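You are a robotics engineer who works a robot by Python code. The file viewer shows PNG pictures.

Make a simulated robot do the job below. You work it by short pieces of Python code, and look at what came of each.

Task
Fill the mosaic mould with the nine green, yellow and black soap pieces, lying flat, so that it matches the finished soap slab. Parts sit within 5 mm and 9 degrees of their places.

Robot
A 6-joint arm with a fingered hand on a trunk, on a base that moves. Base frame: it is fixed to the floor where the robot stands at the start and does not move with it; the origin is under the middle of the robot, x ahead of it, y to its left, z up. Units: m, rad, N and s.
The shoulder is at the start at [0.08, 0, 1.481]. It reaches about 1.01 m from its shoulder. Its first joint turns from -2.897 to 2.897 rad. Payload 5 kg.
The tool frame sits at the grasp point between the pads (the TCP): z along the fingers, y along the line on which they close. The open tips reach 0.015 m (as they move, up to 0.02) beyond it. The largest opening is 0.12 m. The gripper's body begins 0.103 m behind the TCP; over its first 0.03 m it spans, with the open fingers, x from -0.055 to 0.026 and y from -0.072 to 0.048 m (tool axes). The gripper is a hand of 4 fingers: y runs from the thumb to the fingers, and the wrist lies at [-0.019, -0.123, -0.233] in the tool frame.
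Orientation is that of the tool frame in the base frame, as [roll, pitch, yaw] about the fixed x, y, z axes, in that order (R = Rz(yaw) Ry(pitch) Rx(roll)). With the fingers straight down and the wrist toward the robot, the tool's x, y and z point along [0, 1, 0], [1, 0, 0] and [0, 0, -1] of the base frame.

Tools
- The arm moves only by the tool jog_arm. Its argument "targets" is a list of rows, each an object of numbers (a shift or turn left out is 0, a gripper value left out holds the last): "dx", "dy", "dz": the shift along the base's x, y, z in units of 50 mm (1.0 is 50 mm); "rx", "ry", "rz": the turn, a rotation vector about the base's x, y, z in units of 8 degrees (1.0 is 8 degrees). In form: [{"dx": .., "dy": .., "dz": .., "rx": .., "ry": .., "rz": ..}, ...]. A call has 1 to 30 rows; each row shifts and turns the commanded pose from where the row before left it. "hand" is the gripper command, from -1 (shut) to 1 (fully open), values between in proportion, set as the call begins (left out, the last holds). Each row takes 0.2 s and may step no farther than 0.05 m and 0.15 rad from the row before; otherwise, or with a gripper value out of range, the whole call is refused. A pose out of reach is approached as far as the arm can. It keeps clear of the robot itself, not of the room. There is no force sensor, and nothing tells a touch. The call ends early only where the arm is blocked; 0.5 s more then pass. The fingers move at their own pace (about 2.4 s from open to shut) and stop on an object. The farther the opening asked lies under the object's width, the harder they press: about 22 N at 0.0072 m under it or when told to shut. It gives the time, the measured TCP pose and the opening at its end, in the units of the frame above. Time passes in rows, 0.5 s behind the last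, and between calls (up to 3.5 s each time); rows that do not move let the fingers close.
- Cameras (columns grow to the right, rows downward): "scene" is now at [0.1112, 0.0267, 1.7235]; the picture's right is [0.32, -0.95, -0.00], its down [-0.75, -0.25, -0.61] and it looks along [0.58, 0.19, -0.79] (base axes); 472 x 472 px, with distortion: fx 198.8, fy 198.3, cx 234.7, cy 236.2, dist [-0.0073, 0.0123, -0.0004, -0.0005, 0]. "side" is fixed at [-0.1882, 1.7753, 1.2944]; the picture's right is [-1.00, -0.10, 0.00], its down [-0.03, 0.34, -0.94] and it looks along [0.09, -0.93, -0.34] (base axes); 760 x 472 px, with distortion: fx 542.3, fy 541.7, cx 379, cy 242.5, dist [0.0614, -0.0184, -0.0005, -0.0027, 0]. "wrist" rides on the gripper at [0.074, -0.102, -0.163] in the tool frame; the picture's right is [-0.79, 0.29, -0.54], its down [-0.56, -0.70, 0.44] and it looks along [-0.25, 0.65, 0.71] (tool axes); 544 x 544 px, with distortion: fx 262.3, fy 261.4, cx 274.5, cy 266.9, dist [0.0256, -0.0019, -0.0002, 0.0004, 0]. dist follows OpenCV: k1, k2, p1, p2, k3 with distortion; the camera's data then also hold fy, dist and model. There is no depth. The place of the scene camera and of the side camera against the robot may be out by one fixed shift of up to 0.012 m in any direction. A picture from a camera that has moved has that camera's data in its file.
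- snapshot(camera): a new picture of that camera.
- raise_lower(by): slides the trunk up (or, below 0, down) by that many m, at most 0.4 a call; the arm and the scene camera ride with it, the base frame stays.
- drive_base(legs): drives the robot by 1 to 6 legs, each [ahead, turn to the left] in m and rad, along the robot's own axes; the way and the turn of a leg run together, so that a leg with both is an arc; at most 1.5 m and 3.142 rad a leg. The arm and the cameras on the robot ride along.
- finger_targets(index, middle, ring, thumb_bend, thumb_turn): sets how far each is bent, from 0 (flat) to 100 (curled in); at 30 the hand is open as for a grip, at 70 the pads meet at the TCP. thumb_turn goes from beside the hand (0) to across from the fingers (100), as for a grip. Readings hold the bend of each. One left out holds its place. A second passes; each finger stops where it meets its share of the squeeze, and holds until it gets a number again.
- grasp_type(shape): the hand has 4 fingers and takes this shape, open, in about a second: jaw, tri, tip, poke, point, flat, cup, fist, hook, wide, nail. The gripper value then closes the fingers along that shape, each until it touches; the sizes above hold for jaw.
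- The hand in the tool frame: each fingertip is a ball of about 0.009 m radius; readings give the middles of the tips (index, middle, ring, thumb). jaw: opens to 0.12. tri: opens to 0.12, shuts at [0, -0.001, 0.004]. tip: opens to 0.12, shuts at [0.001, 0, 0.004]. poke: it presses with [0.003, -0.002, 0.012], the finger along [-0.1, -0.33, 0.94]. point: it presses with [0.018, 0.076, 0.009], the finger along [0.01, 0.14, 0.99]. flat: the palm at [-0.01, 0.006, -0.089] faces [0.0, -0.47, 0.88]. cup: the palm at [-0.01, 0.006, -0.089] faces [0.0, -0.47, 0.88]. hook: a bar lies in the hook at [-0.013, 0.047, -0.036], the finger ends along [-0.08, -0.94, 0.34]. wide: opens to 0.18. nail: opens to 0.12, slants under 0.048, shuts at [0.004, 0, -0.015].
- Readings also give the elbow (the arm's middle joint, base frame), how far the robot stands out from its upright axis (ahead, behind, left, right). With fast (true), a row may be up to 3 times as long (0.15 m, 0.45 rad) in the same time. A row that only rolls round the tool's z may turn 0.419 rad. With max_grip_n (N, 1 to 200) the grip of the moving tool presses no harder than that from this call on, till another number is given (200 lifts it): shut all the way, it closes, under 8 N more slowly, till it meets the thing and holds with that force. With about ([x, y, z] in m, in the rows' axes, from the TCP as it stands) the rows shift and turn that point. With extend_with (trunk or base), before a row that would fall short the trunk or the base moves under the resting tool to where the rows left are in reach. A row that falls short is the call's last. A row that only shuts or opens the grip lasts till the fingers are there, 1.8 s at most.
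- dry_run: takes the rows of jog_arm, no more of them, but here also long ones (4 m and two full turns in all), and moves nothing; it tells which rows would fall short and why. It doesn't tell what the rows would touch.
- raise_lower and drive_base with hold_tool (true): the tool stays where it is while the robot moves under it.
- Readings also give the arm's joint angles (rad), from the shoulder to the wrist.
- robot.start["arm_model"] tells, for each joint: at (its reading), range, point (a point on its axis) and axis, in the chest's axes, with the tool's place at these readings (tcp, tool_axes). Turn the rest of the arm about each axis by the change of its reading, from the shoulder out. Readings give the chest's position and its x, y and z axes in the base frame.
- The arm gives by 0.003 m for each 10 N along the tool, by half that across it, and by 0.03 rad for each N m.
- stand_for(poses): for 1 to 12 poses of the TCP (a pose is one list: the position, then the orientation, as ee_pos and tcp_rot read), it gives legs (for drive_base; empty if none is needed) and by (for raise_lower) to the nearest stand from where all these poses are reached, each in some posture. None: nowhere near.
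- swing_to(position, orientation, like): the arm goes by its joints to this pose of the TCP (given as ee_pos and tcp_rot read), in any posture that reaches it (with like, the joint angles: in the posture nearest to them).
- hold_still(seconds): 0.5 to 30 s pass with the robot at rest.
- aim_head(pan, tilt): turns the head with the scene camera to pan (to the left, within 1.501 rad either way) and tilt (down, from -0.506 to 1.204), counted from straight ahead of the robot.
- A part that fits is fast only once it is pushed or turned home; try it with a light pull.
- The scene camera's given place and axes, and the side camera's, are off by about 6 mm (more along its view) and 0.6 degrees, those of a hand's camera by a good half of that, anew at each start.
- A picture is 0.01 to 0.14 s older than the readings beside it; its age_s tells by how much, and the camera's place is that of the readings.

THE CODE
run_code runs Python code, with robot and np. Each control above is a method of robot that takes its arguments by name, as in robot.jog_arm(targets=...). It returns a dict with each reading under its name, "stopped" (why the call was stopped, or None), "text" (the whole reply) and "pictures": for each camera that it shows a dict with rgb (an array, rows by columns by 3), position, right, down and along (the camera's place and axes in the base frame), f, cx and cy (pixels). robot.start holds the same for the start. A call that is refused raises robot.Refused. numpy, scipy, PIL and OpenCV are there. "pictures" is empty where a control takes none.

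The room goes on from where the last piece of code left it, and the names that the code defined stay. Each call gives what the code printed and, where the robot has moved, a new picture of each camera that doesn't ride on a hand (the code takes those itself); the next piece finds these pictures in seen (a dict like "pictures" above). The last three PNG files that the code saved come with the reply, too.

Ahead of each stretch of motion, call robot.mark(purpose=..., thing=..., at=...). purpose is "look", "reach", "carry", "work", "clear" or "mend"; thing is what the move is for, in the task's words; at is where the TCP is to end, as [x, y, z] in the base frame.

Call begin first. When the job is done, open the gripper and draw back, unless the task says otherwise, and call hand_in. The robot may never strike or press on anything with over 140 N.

Request:
begin()

```text
The code runs in /workdir/runs/start0.
time_s: 0.0
ee_pos: [0.5804, -0.2841, 1.1395]
tcp_rot: [-3.141, -0.002, 1.573]
opening: 0.1194
shape: jaw
bend: [30.0, 30.0, 30.0, 30.0, 97.0]
fingertips: [[0.0072, 0.0677, 0.0047], [-0.0138, 0.0689, 0.0051], [-0.0359, 0.069, 0.0001], [-0.0009, -0.0698, 0.0019]]
joint angles: [0.675, 0.504, 0.0, 1.913, 0.403, -1.862, -0.449]
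elbow: [0.258, -0.1416, 1.1452]
trunk travel left (down, up): [-0.76, 0.08]
robot x, y, heading: [0.003, -0.0005, 0.0]
stands out: [0.673, 0.296, 0.338, 0.355]
chest position: [-0.0006, -0.0002, 1.4822]
chest axes: [[1.0, 0.0, -0.0001], [0.0, 1.0, 0.0001], [0.0001, -0.0001, 1.0]]
head pan, tilt: [0.321, 0.918]
at 0 s; pictures: scene, side
```

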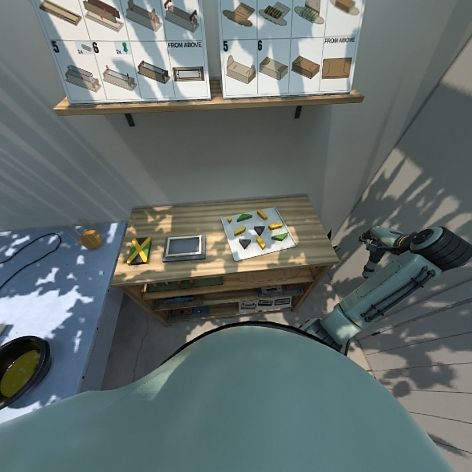

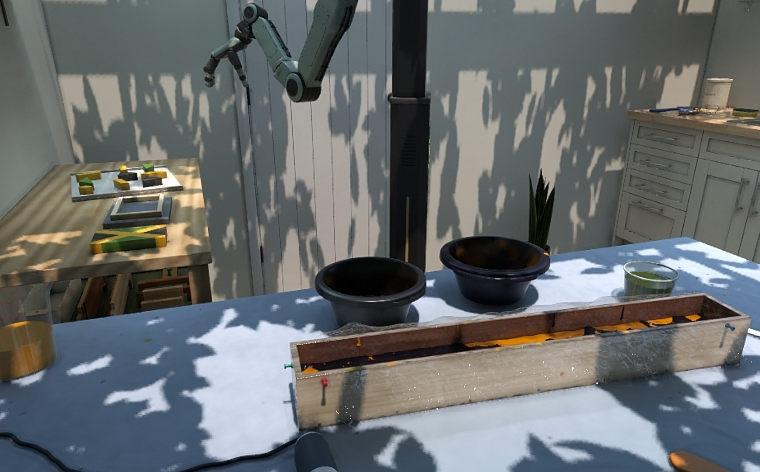

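```python
import cv2, json
from PIL import Image
print(robot.start.keys())
print(robot.start['text'])
print(robot.start['arm_model'])
for k,v in robot.start['pictures'].items():
    print(k,{a:(b if a!='rgb' else b.shape) for a,b in v.items()})
def crop(p,box,s,name):
    im=Image.fromarray(p['rgb'] if isinstance(p,dict) else p).crop(box)
    im=im.resize((im.width*s,im.height*s),Image.BICUBIC); im.save(name)
P=robot.start['pictures']
crop(P['scene'],(105,180,345,300),6,'a.png')
crop(P['side'],(40,140,220,280),6,'b.png')
r=robot.snapshot(camera='wrist')
print(r['text'])
Image.fromarray(r['pictures']['wrist']['rgb']).save('c.png')
print({a:b for a,b in r['pictures']['wrist'].items() if a!='rgb'})
```

```text
dict_keys(['stopped', 'text', 'time_s', 'ee_pos', 'tcp_rot', 'opening', 'shape', 'bend', 'fingertips', 'joint angles', 'elbow', 'trunk travel left (down, up)', 'robot x, y, heading', 'stands out', 'chest position', 'chest axes', 'head pan, tilt', 'pictures', 'arm_model'])
time_s: 0.0
ee_pos: [0.5804, -0.2841, 1.1395]
tcp_rot: [-3.141, -0.002, 1.573]
opening: 0.1194
shape: jaw
bend: [30.0, 30.0, 30.0, 30.0, 97.0]
fingertips: [[0.0072, 0.0677, 0.0047], [-0.0138, 0.0689, 0.0051], [-0.0359, 0.069, 0.0001], [-0.0009, -0.0698, 0.0019]]
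joint angles: [0.675, 0.504, 0.0, 1.913, 0.403, -1.862, -0.449]
elbow: [0.258, -0.1416, 1.1452]
trunk travel left (down, up): [-0.76, 0.08]
robot x, y, heading: [0.003, -0.0005, 0.0]
stands out: [0.673, 0.296, 0.338, 0.355]
chest position: [-0.0006, -0.0002, 1.4822]
chest axes: [[1.0, 0.0, -0.0001], [0.0, 1.0, 0.0001], [0.0001, -0.0001, 1.0]]
head pan, tilt: [0.321, 0.918]
{'at': [0.67579, 0.50388, 0.0, 1.9134, 0.40369, -1.86192, -0.44768], 'range': [[-2.86234, 2.86234], [-1.15192, 2.16421], [0.0, 0.0], [0.03491, 2.56563], [-2.86234, 2.86234], [-2.00713, 2.00713], [-3.00197, 3.00197]], 'point': [[0.0799, 0.0002, 0.1051], [0.0799, 0.0002, 0.0001], [0.1259, -0.0367, -0.1069], [0.2597, -0.144, -0.3377], [0.3385, -0.2072, -0.2819], [0.458, -0.303, -0.1088], [0.5001, -0.303, -0.1647]], 'axis': [[0.0001, -0.0001, -1.0], [-0.6256, -0.7802, 0.0], [0.0, 0.0, 0.0], [-0.6256, -0.7802, 0.0], [0.5169, -0.4144, 0.7491], [-0.3457, -0.9015, -0.2602], [0.6018, -0.0003, -0.7987]], 'slides': [False, False, False, False, False, False, False], 'tcp': [0.5809, -0.2837, -0.3418], 'tool_axes': [[0.0, 1.0, -0.0003], [1.0, 0.0, 0.0], [0.0, -0.0003, -1.0]]}
scene {'position': array([0.1112, 0.0267, 1.7235]), 'right': array([ 3.153e-01, -9.490e-01, -1.000e-04]), 'down': array([-0.7537, -0.2504, -0.6076]), 'along': array([ 0.5766,  0.1917, -0.7942]), 'f': 198.8, 'cx': 234.7, 'cy': 236.2, 'fy': 198.3, 'dist': array([-0.0073,  0.0123, -0.0004, -0.0005,  0.    ]), 'model': 'radial', 'age_s': 0.092, 'rgb': (472, 472, 3)}
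wrist {'position': array([ 0.48  , -0.2093,  1.3014]), 'right': array([ 0.29  , -0.7893,  0.5413]), 'down': array([-0.6998, -0.5607, -0.4425]), 'along': array([ 0.6528, -0.2505, -0.715 ]), 'f': 262.3, 'cx': 274.5, 'cy': 266.9, 'fy': 261.4, 'dist': array([ 0.0256, -0.0019, -0.0002,  0.0004,  0.    ]), 'model': 'radial', 'age_s': 0.121, 'rgb': (544, 544, 3)}
side {'position': array([-0.1882,  1.7753,  1.2944]), 'right': array([-0.9951, -0.0992,  0.    ]), 'down': array([-0.0341,  0.3424, -0.9389]), 'along': array([ 0.0932, -0.9343, -0.3441]), 'f': 542.3, 'cx': 379.0, 'cy': 242.5, 'fy': 541.7, 'dist': array([ 0.0614, -0.0184, -0.0005, -0.0027,  0.    ]), 'model': 'radial', 'age_s': 0.117, 'rgb': (472, 760, 3)}
taken
{'position': array([ 0.48  , -0.2093,  1.3014]), 'right': array([ 0.29  , -0.7893,  0.5413]), 'down': array([-0.6998, -0.5607, -0.4425]), 'along': array([ 0.6528, -0.2505, -0.715 ]), 'f': 262.3, 'cx': 274.5, 'cy': 266.9, 'fy': 261.4, 'dist': array([ 0.0256, -0.0019, -0.0002,  0.0004,  0.    ]), 'model': 'radial', 'age_s': 0.121}
at 0 s; pictures: a.png, b.png, c.png
```

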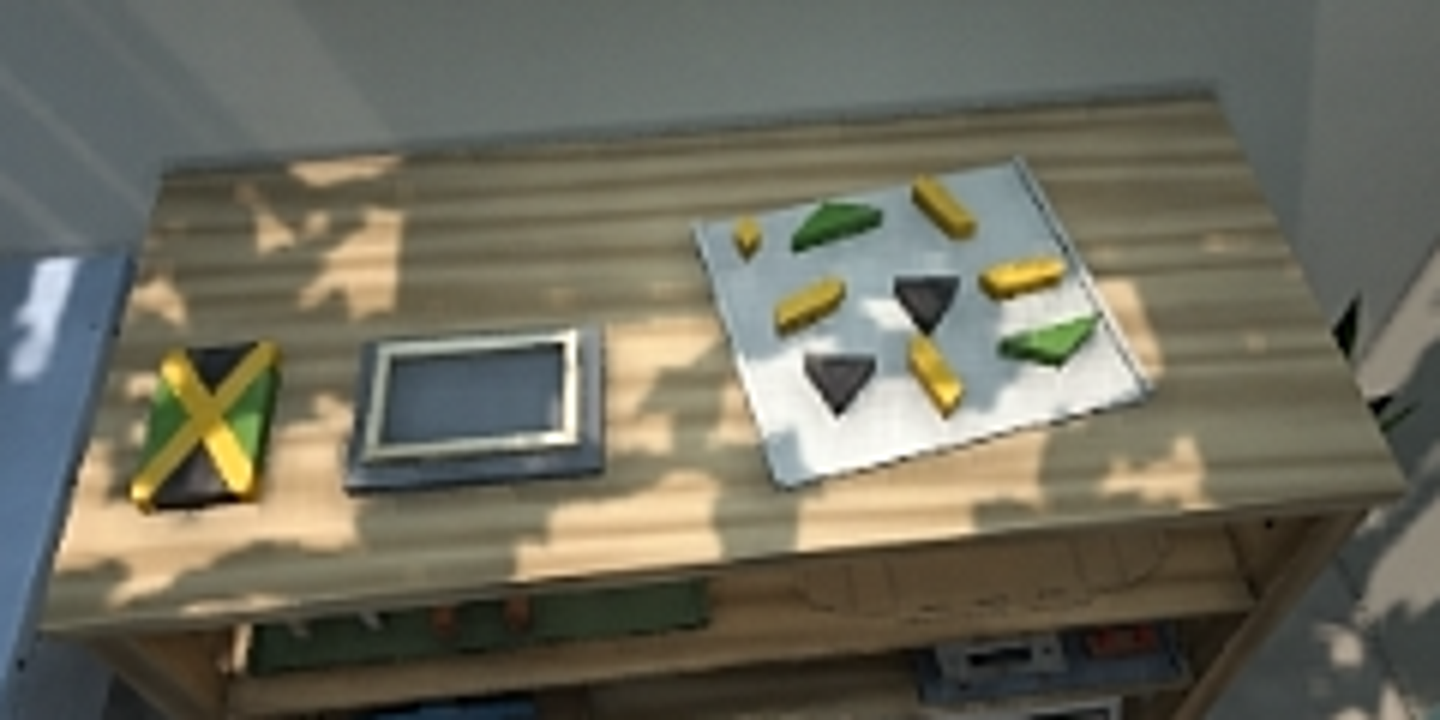

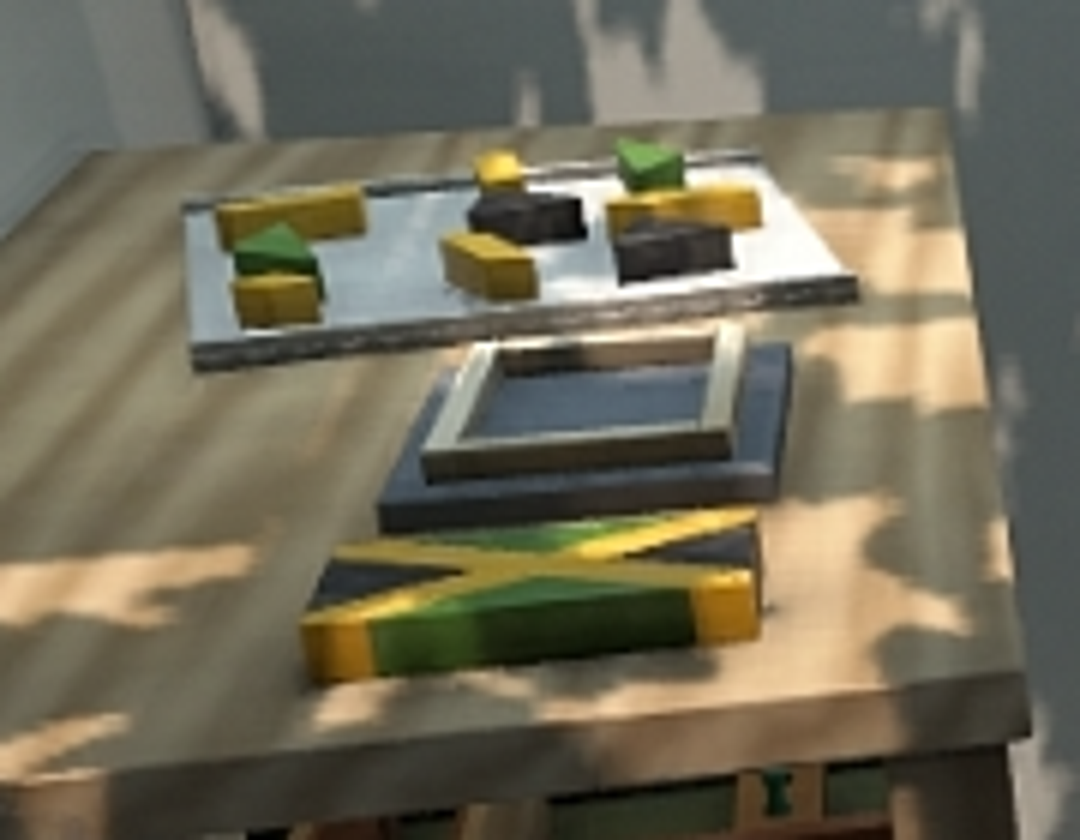

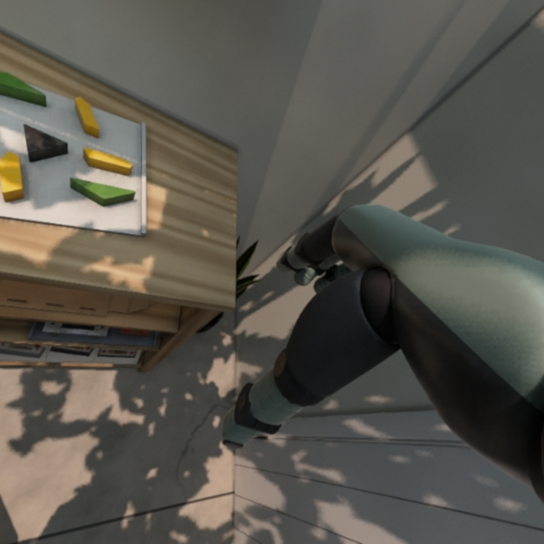

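```python
from scipy.spatial.transform import Rotation as Rot
from scipy.optimize import least_squares
np.set_printoptions(precision=4,suppress=True,linewidth=150)
def Kof(c): return np.array([[c['f'],0,c['cx']],[0,c['fy'],c['cy']],[0,0,1.]])
def Rof(c):
    M=np.array([c['right'],c['down'],c['along']]).T
    u,s,vt=np.linalg.svd(M); return u@vt
def ray(c,uv):
    uv=np.array(uv,float).reshape(-1,1,2)
    n=cv2.undistortPoints(uv,Kof(c),np.array(c['dist'])).reshape(-1,2)
    d=np.c_[n,np.ones(len(n))]@Rof(c).T
    return d/np.linalg.norm(d,axis=1,keepdims=True)
def onz(c,uv,z):
    d=ray(c,uv); p=np.array(c['position'])
    return p+d*((z-p[2])/d[:,2])[:,None]
def proj(c,X):
    X=np.array(X,float).reshape(-1,3)
    Y=(X-c['position'])@Rof(c)
    return cv2.projectPoints(Y.reshape(-1,1,3),np.zeros(3),np.zeros(3),Kof(c),np.array(c['dist']))[0].reshape(-1,2)
def tri(obs):
    A=np.zeros((3,3));b=np.zeros(3)
    for c,uv in obs:
        d=ray(c,uv)[0];M=np.eye(3)-np.outer(d,d);A+=M;b+=M@c['position']
    X=np.linalg.solve(A,b)
    return X,[np.round(proj(c,X)[0]-uv,1) for c,uv in obs]
S0=P['scene'];D0=P['side'];W0=r['pictures']['wrist']
def a(u,v): return np.array([105+(u+.5)/6-.5,180+(v+.5)/6-.5])
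def b(u,v): return np.array([40+(u+.5)/6-.5,140+(v+.5)/6-.5])
print('table near right',tri([(S0,a(1405,490)),(D0,b(945,108)),(W0,(235,299))]))
print('table far right',tri([(S0,a(1215,92)),(D0,b(92,152)),(W0,(238,150))]))
print('table near left',tri([(S0,a(45,630)),(D0,b(1025,675))]))
print('tray near left',tri([(S0,a(785,487)),(D0,b(857,277))]))
print('tray far left',tri([(S0,a(695,225)),(D0,b(192,350))]))
print('tray near right',tri([(S0,a(1155,392)),(D0,b(760,152)),(W0,(146,234))]))
print('tray far right',tri([(S0,a(1018,158)),(D0,b(183,204)),(W0,(144,122))]))
print('mould near left',tri([(S0,a(362,450)),(D0,b(732,430))]))
print('mould far left',tri([(S0,a(378,343)),(D0,b(424,452))]))
print('mould far right',tri([(S0,a(578,330)),(D0,b(478,342))]))
print('mould near right',tri([(S0,a(578,440)),(D0,b(745,325))]))
print('slab near left',tri([(S0,a(130,492)),(D0,b(752,572))]))
print('slab far left',tri([(S0,a(166,348)),(D0,b(302,625))]))
print('slab far right',tri([(S0,a(278,342)),(D0,b(338,547))]))
print('slab near right',tri([(S0,a(255,487)),(D0,b(757,508))]))
crop(W0,(0,50,180,250),6,'c.png')
```

```text
table near right (array([ 0.7501, -0.3105,  0.8612]), [array([0.6, 0.3]), array([-0.4, -0.1]), array([-1.2, -0.4])])
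table far right (array([ 1.2012, -0.1161,  0.8539]), [array([1.3, 1.8]), array([-0.1,  1.3]), array([-0.1, -6.1])])
table near left (array([0.2949, 0.6861, 0.8564]), [array([ 0.1, -0.3]), array([0.7, 0.2])])
tray near left (array([0.5854, 0.1806, 0.873 ]), [array([ 0. , -0.1]), array([0.1, 0. ])])
tray far left (array([0.8305, 0.3528, 0.8749]), [array([0. , 0.5]), array([-1. , -0.6])])
tray near right (array([ 0.7713, -0.1037,  0.8702]), [array([1.4, 1.5]), array([0.7, 1. ]), array([-1.4, -7.4])])
tray far right (array([1.0213, 0.0663, 0.8677]), [array([1.3, 1.5]), array([-0. ,  1.5]), array([-1.6, -7.4])])
mould near left (array([0.4917, 0.5124, 0.8952]), [array([-0.,  1.]), array([-1.9, -0.9])])
mould far left (array([0.5956, 0.5574, 0.895 ]), [array([0. , 0.5]), array([-1. , -0.6])])
mould far right (array([0.6632, 0.3976, 0.8959]), [array([0. , 0.5]), array([-0.9, -0.5])])
mould near right (array([0.5606, 0.3516, 0.8942]), [array([-0. ,  0.2]), array([-0.4, -0.2])])
slab near left (array([0.4035, 0.6731, 0.8898]), [array([-0. ,  0.4]), array([-0.9, -0.4])])
slab far left (array([0.5368, 0.7361, 0.8873]), [array([0. , 0.4]), array([-1.1, -0.5])])
slab far right (array([0.5761, 0.6491, 0.8851]), [array([0. , 0.2]), array([-0.5, -0.3])])
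slab near right (array([0.443 , 0.5854, 0.8842]), [array([-0. ,  0.1]), array([-0.2, -0.1])])
at 0 s; pictures: c.png
```

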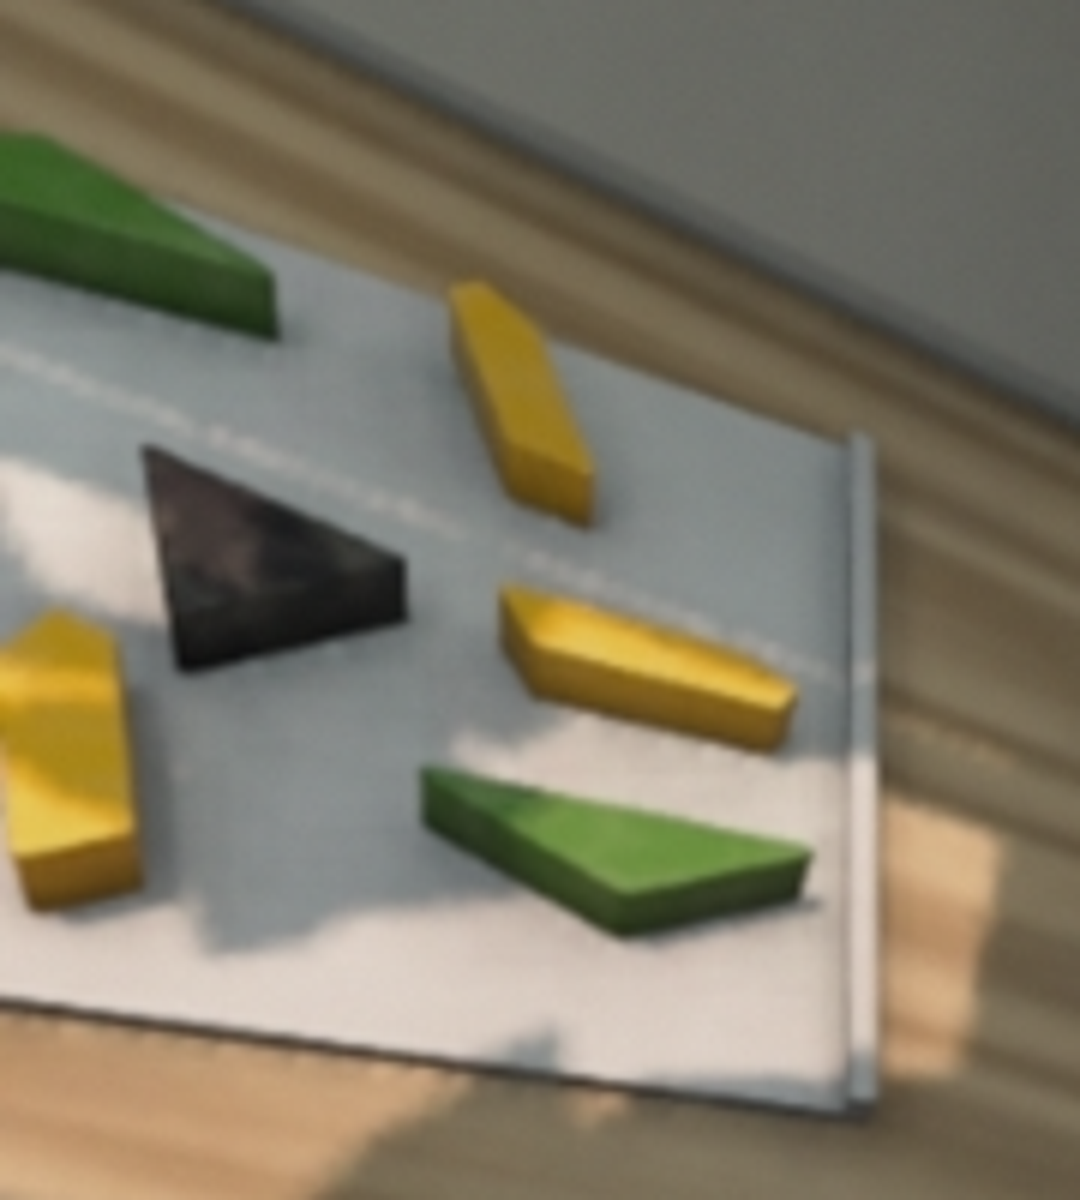

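```python
import time
def topview(c,z,cen,yaw,size,res):
    # u to the right = -t, v down = -n
    n=np.array([np.cos(yaw),np.sin(yaw)]);t=np.array([-n[1],n[0]])
    W,H=int(size[0]/res),int(size[1]/res)
    uu,vv=np.meshgrid((np.arange(W)-W/2)*res,(np.arange(H)-H/2)*res)
    XY=np.array(cen)[None,None,:2]-uu[...,None]*t-vv[...,None]*n
    X=np.concatenate([XY,np.full((H,W,1),z)],2).reshape(-1,3)
    Y=(X-c['position'])@Rof(c)
    x=Y[:,0]/Y[:,2];y=Y[:,1]/Y[:,2];r2=x*x+y*y;k1,k2,p1,p2,k3=c['dist']
    f=1+k1*r2+k2*r2*r2
    u=(x*f+2*p1*x*y+p2*(r2+2*x*x))*c['f']+c['cx'];v=(y*f+p1*(r2+2*y*y)+2*p2*x*y)*c['fy']+c['cy']
    bad=(Y[:,2]<0.01)|(r2>4);u[bad]=-10;v[bad]=-10
    return cv2.remap(c['rgb'],u.reshape(H,W).astype(np.float32),v.reshape(H,W).astype(np.float32),cv2.INTER_CUBIC)
# average several still pictures to lower the grain
def avg(cam,n=4):
    ps=[robot.snapshot(camera=cam)['pictures'][cam] for i in range(n)]
    p=dict(ps[-1]);p['rgb']=np.mean([q['rgb'] for q in ps],0).round().astype(np.uint8);return p
S0=avg('scene',6);W0=avg('wrist',4);D0=avg('side',4)
Image.fromarray(topview(S0,0.888,(0.8,0.13),0,(0.55,0.55),0.0005)).save('a.png')
Image.fromarray(topview(W0,0.888,(0.8,0.13),0,(0.55,0.55),0.0005)).save('b.png')
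Image.fromarray(topview(S0,0.89,(0.55,0.55),0,(0.5,0.4),0.0005)).save('c.png')
print(robot.snapshot(camera='scene').keys())
```

```text
dict_keys(['stopped', 'text', 'taken', 'pictures'])
at 0 s; pictures: a.png, b.png, c.png
```

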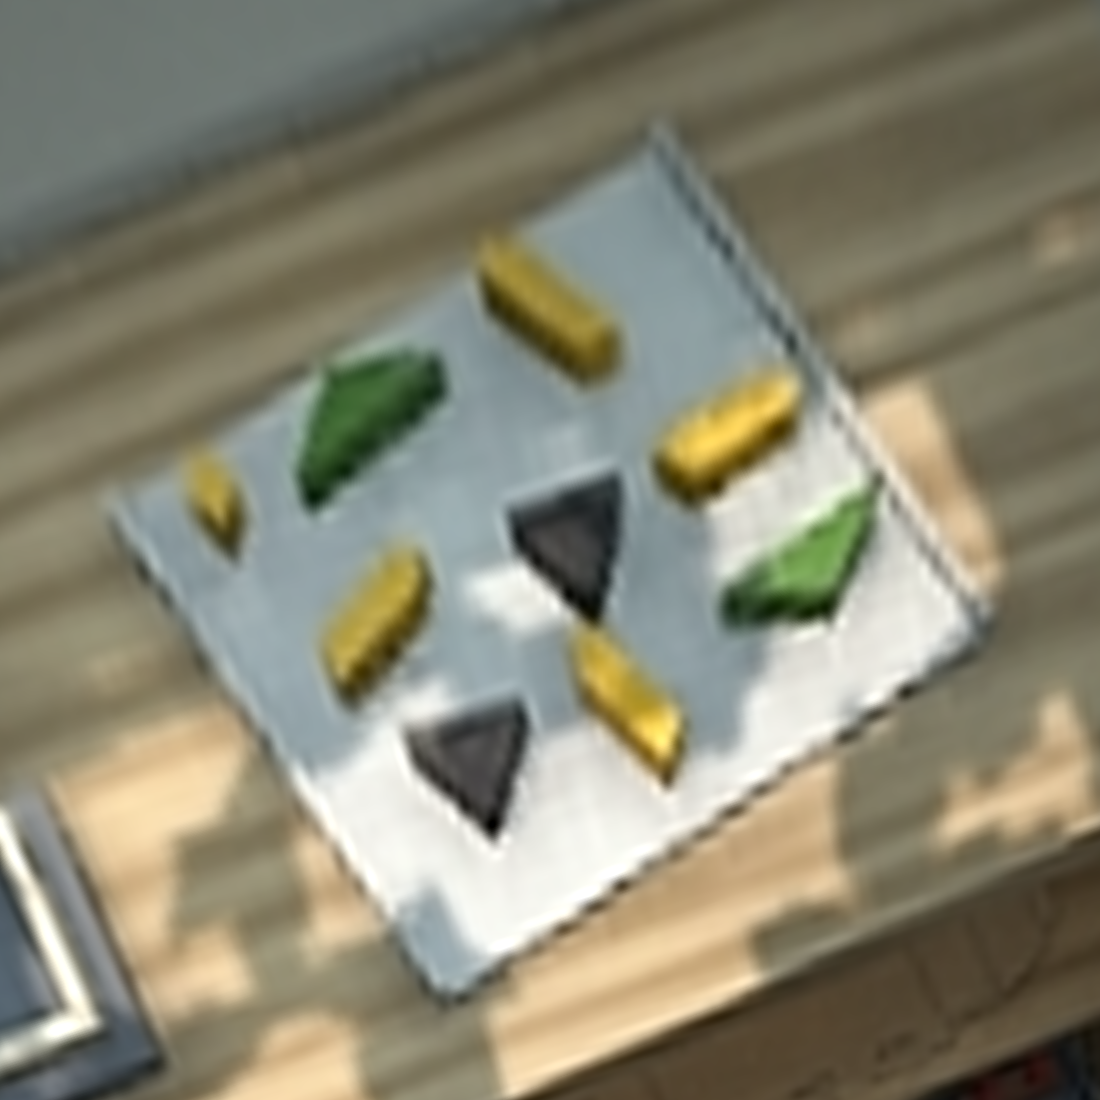

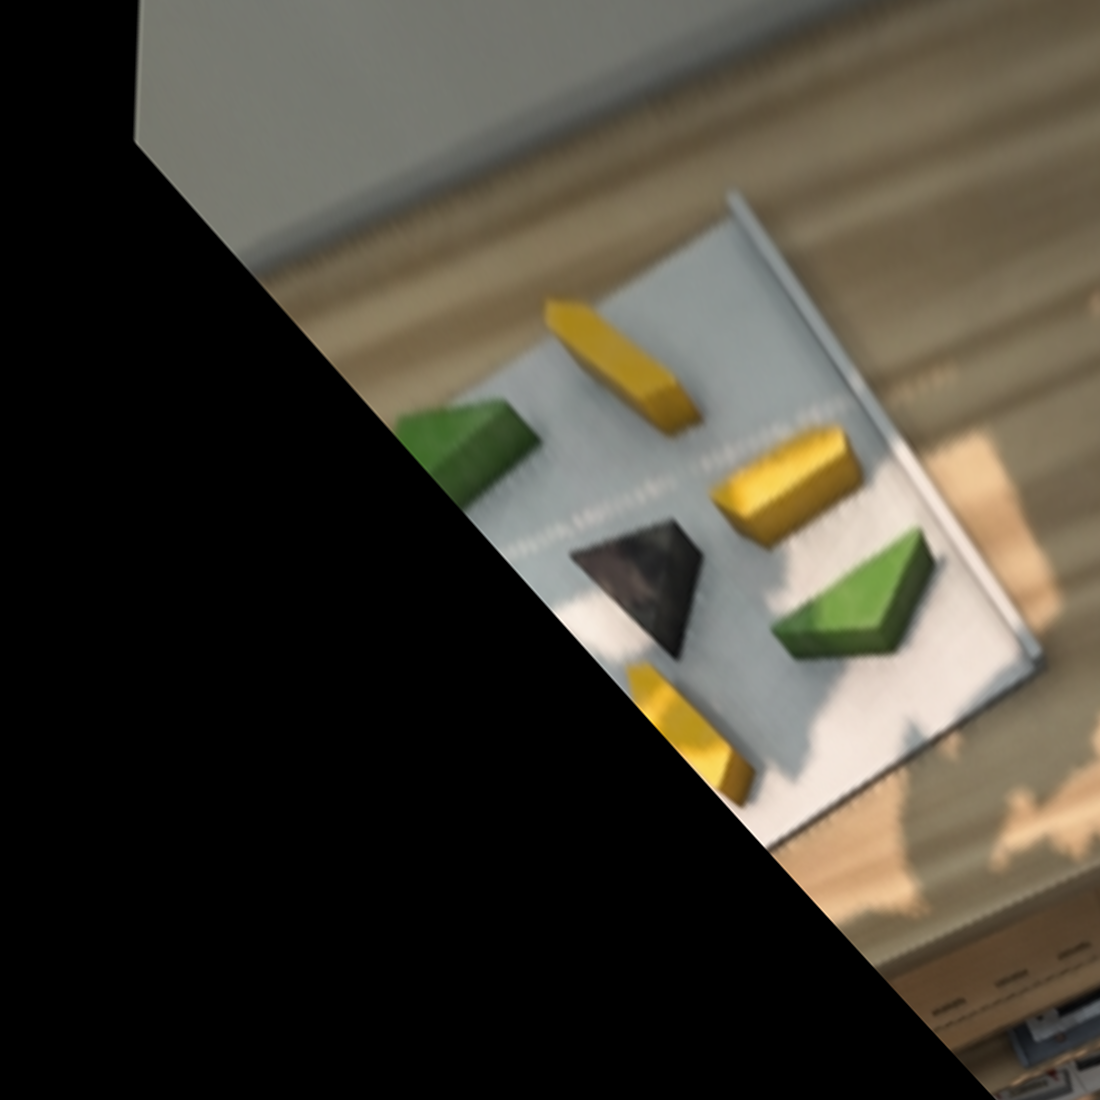

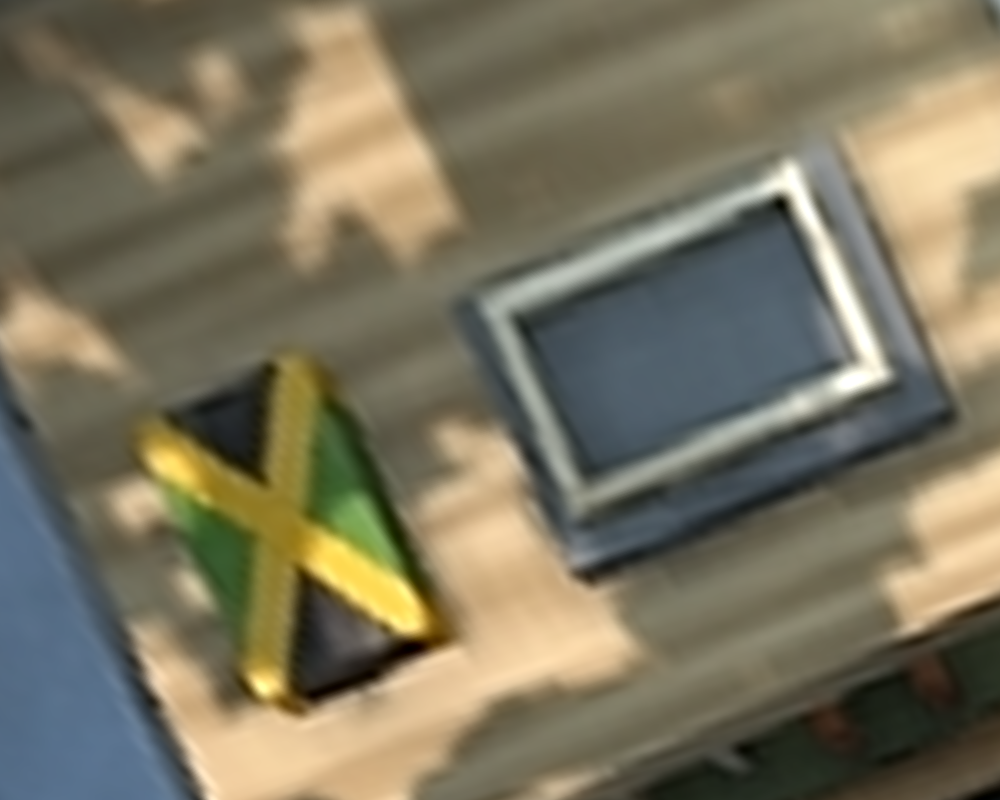

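```python
AM=robot.start['arm_model']
q0=np.array(AM['at']);RNG=np.array(AM['range']);PT=np.array(AM['point']);AX=np.array(AM['axis'])
TCP0=np.array(AM['tcp']);R0=np.array(AM['tool_axes']).T
def fk(q):
    R=np.eye(3);p=np.zeros(3);pts=[]
    for i in range(7):
        pts.append(R@PT[i]+p)
        if i==2: continue
        Ri=Rot.from_rotvec(AX[i]/np.linalg.norm(AX[i])*(q[i]-q0[i])).as_matrix()
        p=p+R@(PT[i]-Ri@PT[i]);R=R@Ri
    return R@TCP0+p,R@R0,np.array(pts)
def Rz(a): return Rot.from_euler('z',a).as_matrix()
def Rdown(psi): # psi: heading of tool y (thumb->fingers), deg
    return Rz(np.radians(psi))@np.array([[0,1,0],[1,0,0],[0,0,-1.]])
IDX=[0,1,3,4,5,6]
def ik(p,R,base,qi):
    # base: x,y,heading,chest z
    Rb=Rz(base[2]);pc=Rb.T@(np.array(p)-[base[0],base[1],base[3]]);Rc=Rb.T@R
    q=np.array(qi,float).copy()
    for it in range(60):
        P_,R_,pts=fk(q)
        e=np.r_[pc-P_,0.3*Rot.from_matrix(Rc@R_.T).as_rotvec()]
        if np.linalg.norm(e)<1e-5:break
        J=np.zeros((6,6));Rr=np.eye(3)
        k=0
        for i in range(7):
            if i==2: continue
            ax=Rr@AX[i];J[:3,k]=np.cross(ax,P_-pts[i]);J[3:,k]=0.3*ax;k+=1
            Rr=Rr@Rot.from_rotvec(AX[i]/np.linalg.norm(AX[i])*(q[i]-q0[i])).as_matrix()
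        dq=np.linalg.solve(J.T@J+1e-4*np.eye(6),J.T@e);m=np.abs(dq).max()
        if m>0.3:dq*=0.3/m
        q[IDX]+=dq
    return q,np.linalg.norm(e)
def margin(q): return np.min(np.minimum(q-RNG[:,0],RNG[:,1]-q)[IDX])
def yawrange(p,base):
    h=np.degrees(np.arctan2(p[1]-base[1],p[0]-base[0]));out=[]
    qs,e=ik(p,Rdown(h),base,[base[2]-np.radians(h),0.8,0,1.3,0,-1.3,0])
    if e>1e-3: return None
    for s in(-1,1):
        q=qs;last=h
        for d in range(10,200,10):
            q,e=ik(p,Rdown(h+s*d),base,q)
            if e>1e-3 or margin(q)<0.05:break
            last=h+s*d
        out.append(round(last))
    return out
rough={'C':(0.8275,0.30),'GA':(0.875,0.2275),'Y1':(0.925,0.13),'Y2':(0.8625,0.041),'GB':(0.79,0.0),'KA':(0.8075,0.119),'Y3':(0.725,0.089),'Y4':(0.769,0.2175),'KB':(0.6975,0.166),'M':(0.578,0.455)}
nn=np.array([0.909,0.416]);tt=np.array([-0.416,0.909])
for n_,t_,cz in[(0,0,1.482),(0.1,-0.04,1.482),(0.15,-0.06,1.482),(0.15,-0.06,1.55),(0.19,-0.08,1.55),(0.19,-0.08,1.482)]:
    xy=n_*nn+t_*tt;base=(xy[0],xy[1],0.35,cz)
    print(np.round(base,3),{k:yawrange((*v,0.89),base) for k,v in rough.items()})
```

```text
[0.    0.    0.35  1.482] {'C': None, 'GA': None, 'Y1': None, 'Y2': None, 'GB': [-70, 40], 'KA': [-42, 38], 'Y3': [-83, 77], 'Y4': [-44, 56], 'KB': [-87, 93], 'M': [-52, 108]}
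[0.108 0.005 0.35  1.482] {'C': [-48, 72], 'GA': [-44, 56], 'Y1': [-41, 39], 'Y2': [-77, 63], 'GB': [-120, 90], 'KA': [-91, 89], 'Y3': [-112, 148], 'Y4': [-92, 108], 'KB': [-95, 175], 'M': [-86, 164]}
[0.161 0.008 0.35  1.482] {'C': [-66, 104], 'GA': [-73, 87], 'Y1': [-61, 59], 'Y2': [-107, 83], 'GB': [-151, 129], 'KA': [-120, 120], 'Y3': [-92, 118], 'Y4': [-121, 139], 'KB': [-84, 116], 'M': [-63, 197]}
[0.161 0.008 0.35  1.55 ] {'C': [-46, 84], 'GA': [-53, 67], 'Y1': [-41, 39], 'Y2': [-87, 63], 'GB': [-121, 99], 'KA': [-100, 100], 'Y3': [-152, 168], 'Y4': [-101, 119], 'KB': [-124, 176], 'M': [-73, 157]}
[0.206 0.006 0.35  1.55 ] {'C': [-65, 105], 'GA': [-72, 88], 'Y1': [-60, 60], 'Y2': [-107, 93], 'GB': [-161, 129], 'KA': [-119, 121], 'Y3': [-111, 139], 'Y4': [-119, 141], 'KB': [-92, 148], 'M': [-90, 180]}
[0.206 0.006 0.35  1.482] {'C': [-85, 125], 'GA': [-92, 108], 'Y1': [-80, 80], 'Y2': [-127, 113], 'GB': [-101, 109], 'KA': [-99, 171], 'Y3': [-81, 99], 'Y4': [-79, 141], 'KB': [-72, 108], 'M': [-50, 170]}
at 0 s; pictures: none, as the robot has not moved
```

```python
VIEWS=[]
def state(r):
    global ST
    ST=r
    return r
def pose(r=None):
    r=r or ST
    return np.array(r['ee_pos']),Rot.from_euler('xyz',r['tcp_rot']).as_matrix()
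def look(name,n=3):
    p=avg('wrist',n);p['tcp'],p['Rt']=pose();p['name']=name;p['tips']=np.array(ST['fingertips']);p['q']=ST['joint angles'];VIEWS.append(p);return p
state(robot.start);W0['tcp'],W0['Rt']=pose();W0['name']='start';VIEWS.append(W0)
robot.mark(purpose='reach',thing='soap pieces on the tray',at=[0.81,0.0,1.14])
r=state(robot.drive_base(legs=[[0.17,0.40]]))
print(r['text'])
W1=look('stand');S1=avg('scene',4)
crop(W1,(0,0,544,544),2,'a.png')
```

```text
time_s: 2.2
ee_pos: [0.8116, -0.0003, 1.139]
tcp_rot: [-3.14, -0.001, 1.973]
opening: 0.1197
shape: jaw
bend: [30.0, 30.0, 30.0, 30.0, 97.0]
fingertips: [[0.0072, 0.0677, 0.0047], [-0.0138, 0.0689, 0.0051], [-0.0359, 0.069, 0.0001], [-0.0009, -0.0698, 0.0019]]
joint angles: [0.675, 0.504, 0.0, 1.915, 0.403, -1.862, -0.447]
elbow: [0.4608, 0.0061, 1.1409]
trunk travel left (down, up): [-0.76, 0.08]
robot x, y, heading: [0.1673, 0.0328, 0.401]
stands out: [0.674, 0.296, 0.338, 0.355]
chest position: [0.1661, 0.0331, 1.4812]
chest axes: [[0.9201, 0.3918, -0.0006], [-0.3918, 0.9201, -0.0002], [0.0005, 0.0004, 1.0]]
head pan, tilt: [0.321, 0.918]
at 2 s; pictures: scene, side, a.png
```

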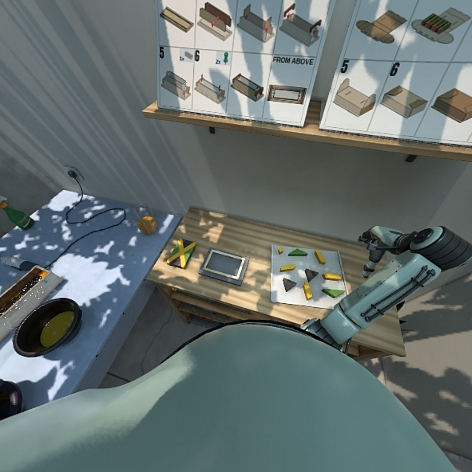

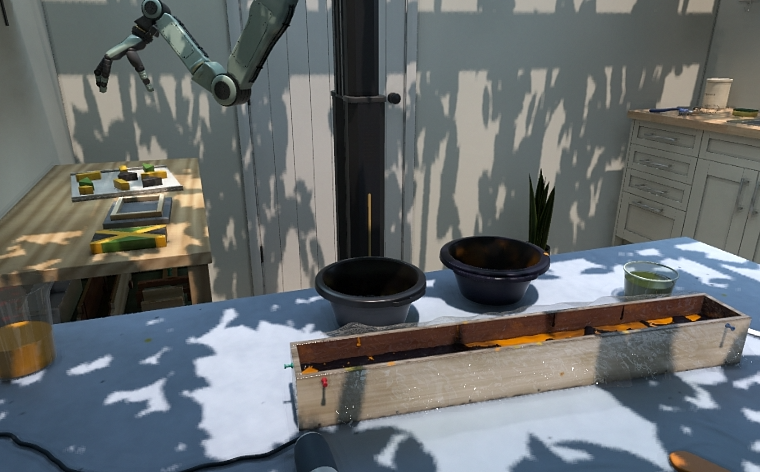

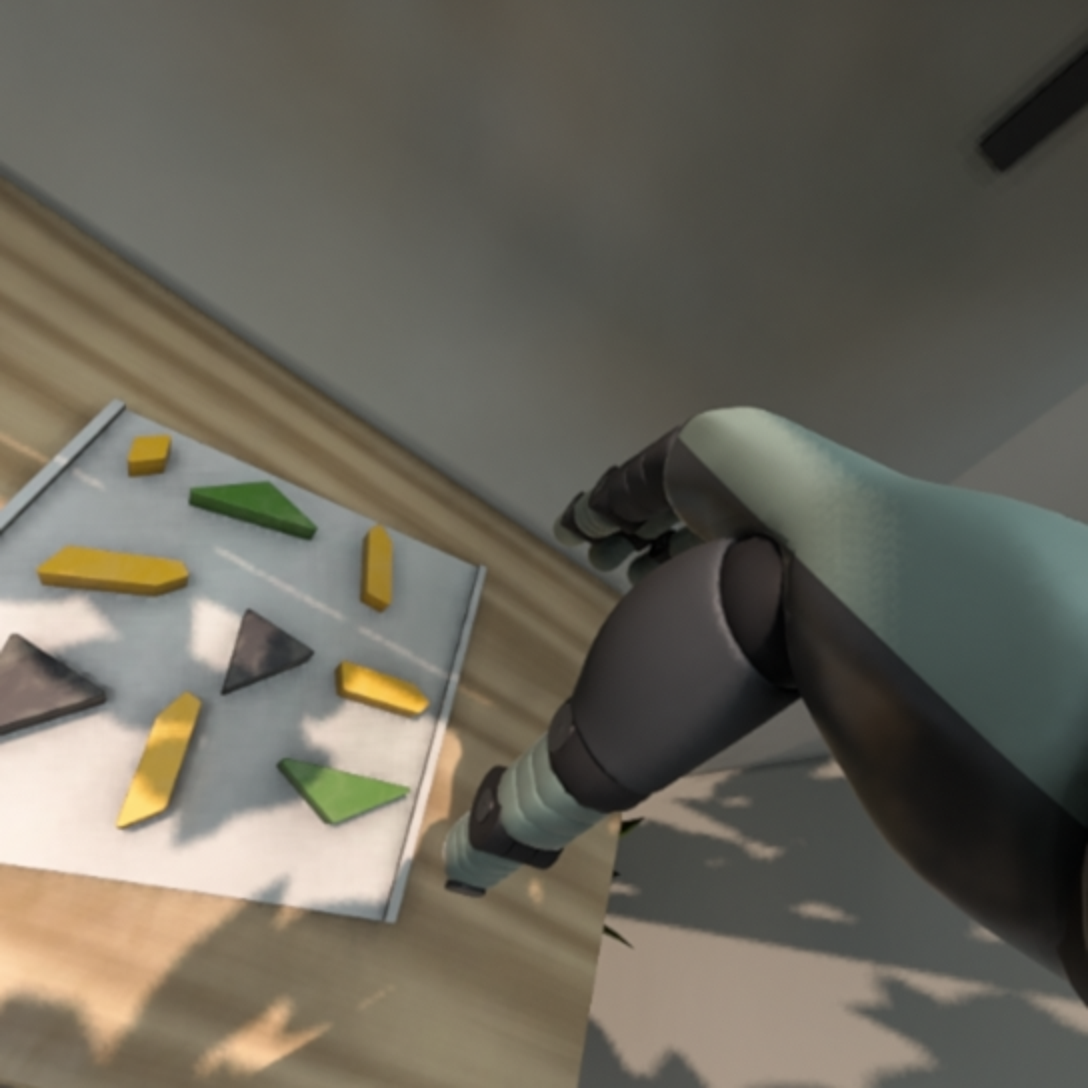

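```python
def c6(u,v): return np.array([(u+.5)/6-.5,50+(v+.5)/6-.5])
def h(u,v): return np.array([(u+.5)/2-.5,(v+.5)/2-.5])
print(tri([(W0,c6(622,893)),(W1,h(333,822))]))
print(tri([(W0,c6(812,850)),(W1,h(411,789))]))
print(tri([(W0,c6(143,444)),(W1,h(248,609))]))
print(tri([(W0,c6(404,558)),(W1,h(314,651))]))
print(tri([(W0,c6(137,828)),(W1,h(165,810))]))
print(tri([(W0,c6(875,1100)),(W1,h(397,920))]))
print(tri([(W0,(235,299)),(S1,(405,347))]))
Image.fromarray(topview(W1,0.876,(0.8,0.13),0,(0.44,0.40),0.00033)).save('a.png')
crop(W1,(0,190,250,440),5,'b.png')
crop(S1,(155,225,355,315),7,'c.png')
```

```text
(array([ 0.7738, -0.0272,  0.8717]), [array([ 1. , -0.1]), array([-1.1,  0.1])])
(array([ 0.8261, -0.0494,  0.8717]), [array([ 1. , -0.2]), array([-1.1,  0.1])])
(array([0.812 , 0.1335, 0.8708]), [array([1.3, 0.2]), array([-1.1, -0.1])])
(array([0.8312, 0.0797, 0.8702]), [array([1., 0.]), array([-1., -0.])])
(array([0.71  , 0.0472, 0.8746]), [array([0.7, 0. ]), array([-0.7,  0. ])])
(array([ 0.7724, -0.1099,  0.8557]), [array([ 1.2, -0.3]), array([-1.6,  0.2])])
(array([ 0.8111, -0.3323,  0.788 ]), [array([ 3.2, -4.6]), array([-2. ,  2.5])])
at 2 s; pictures: a.png, b.png, c.png
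```

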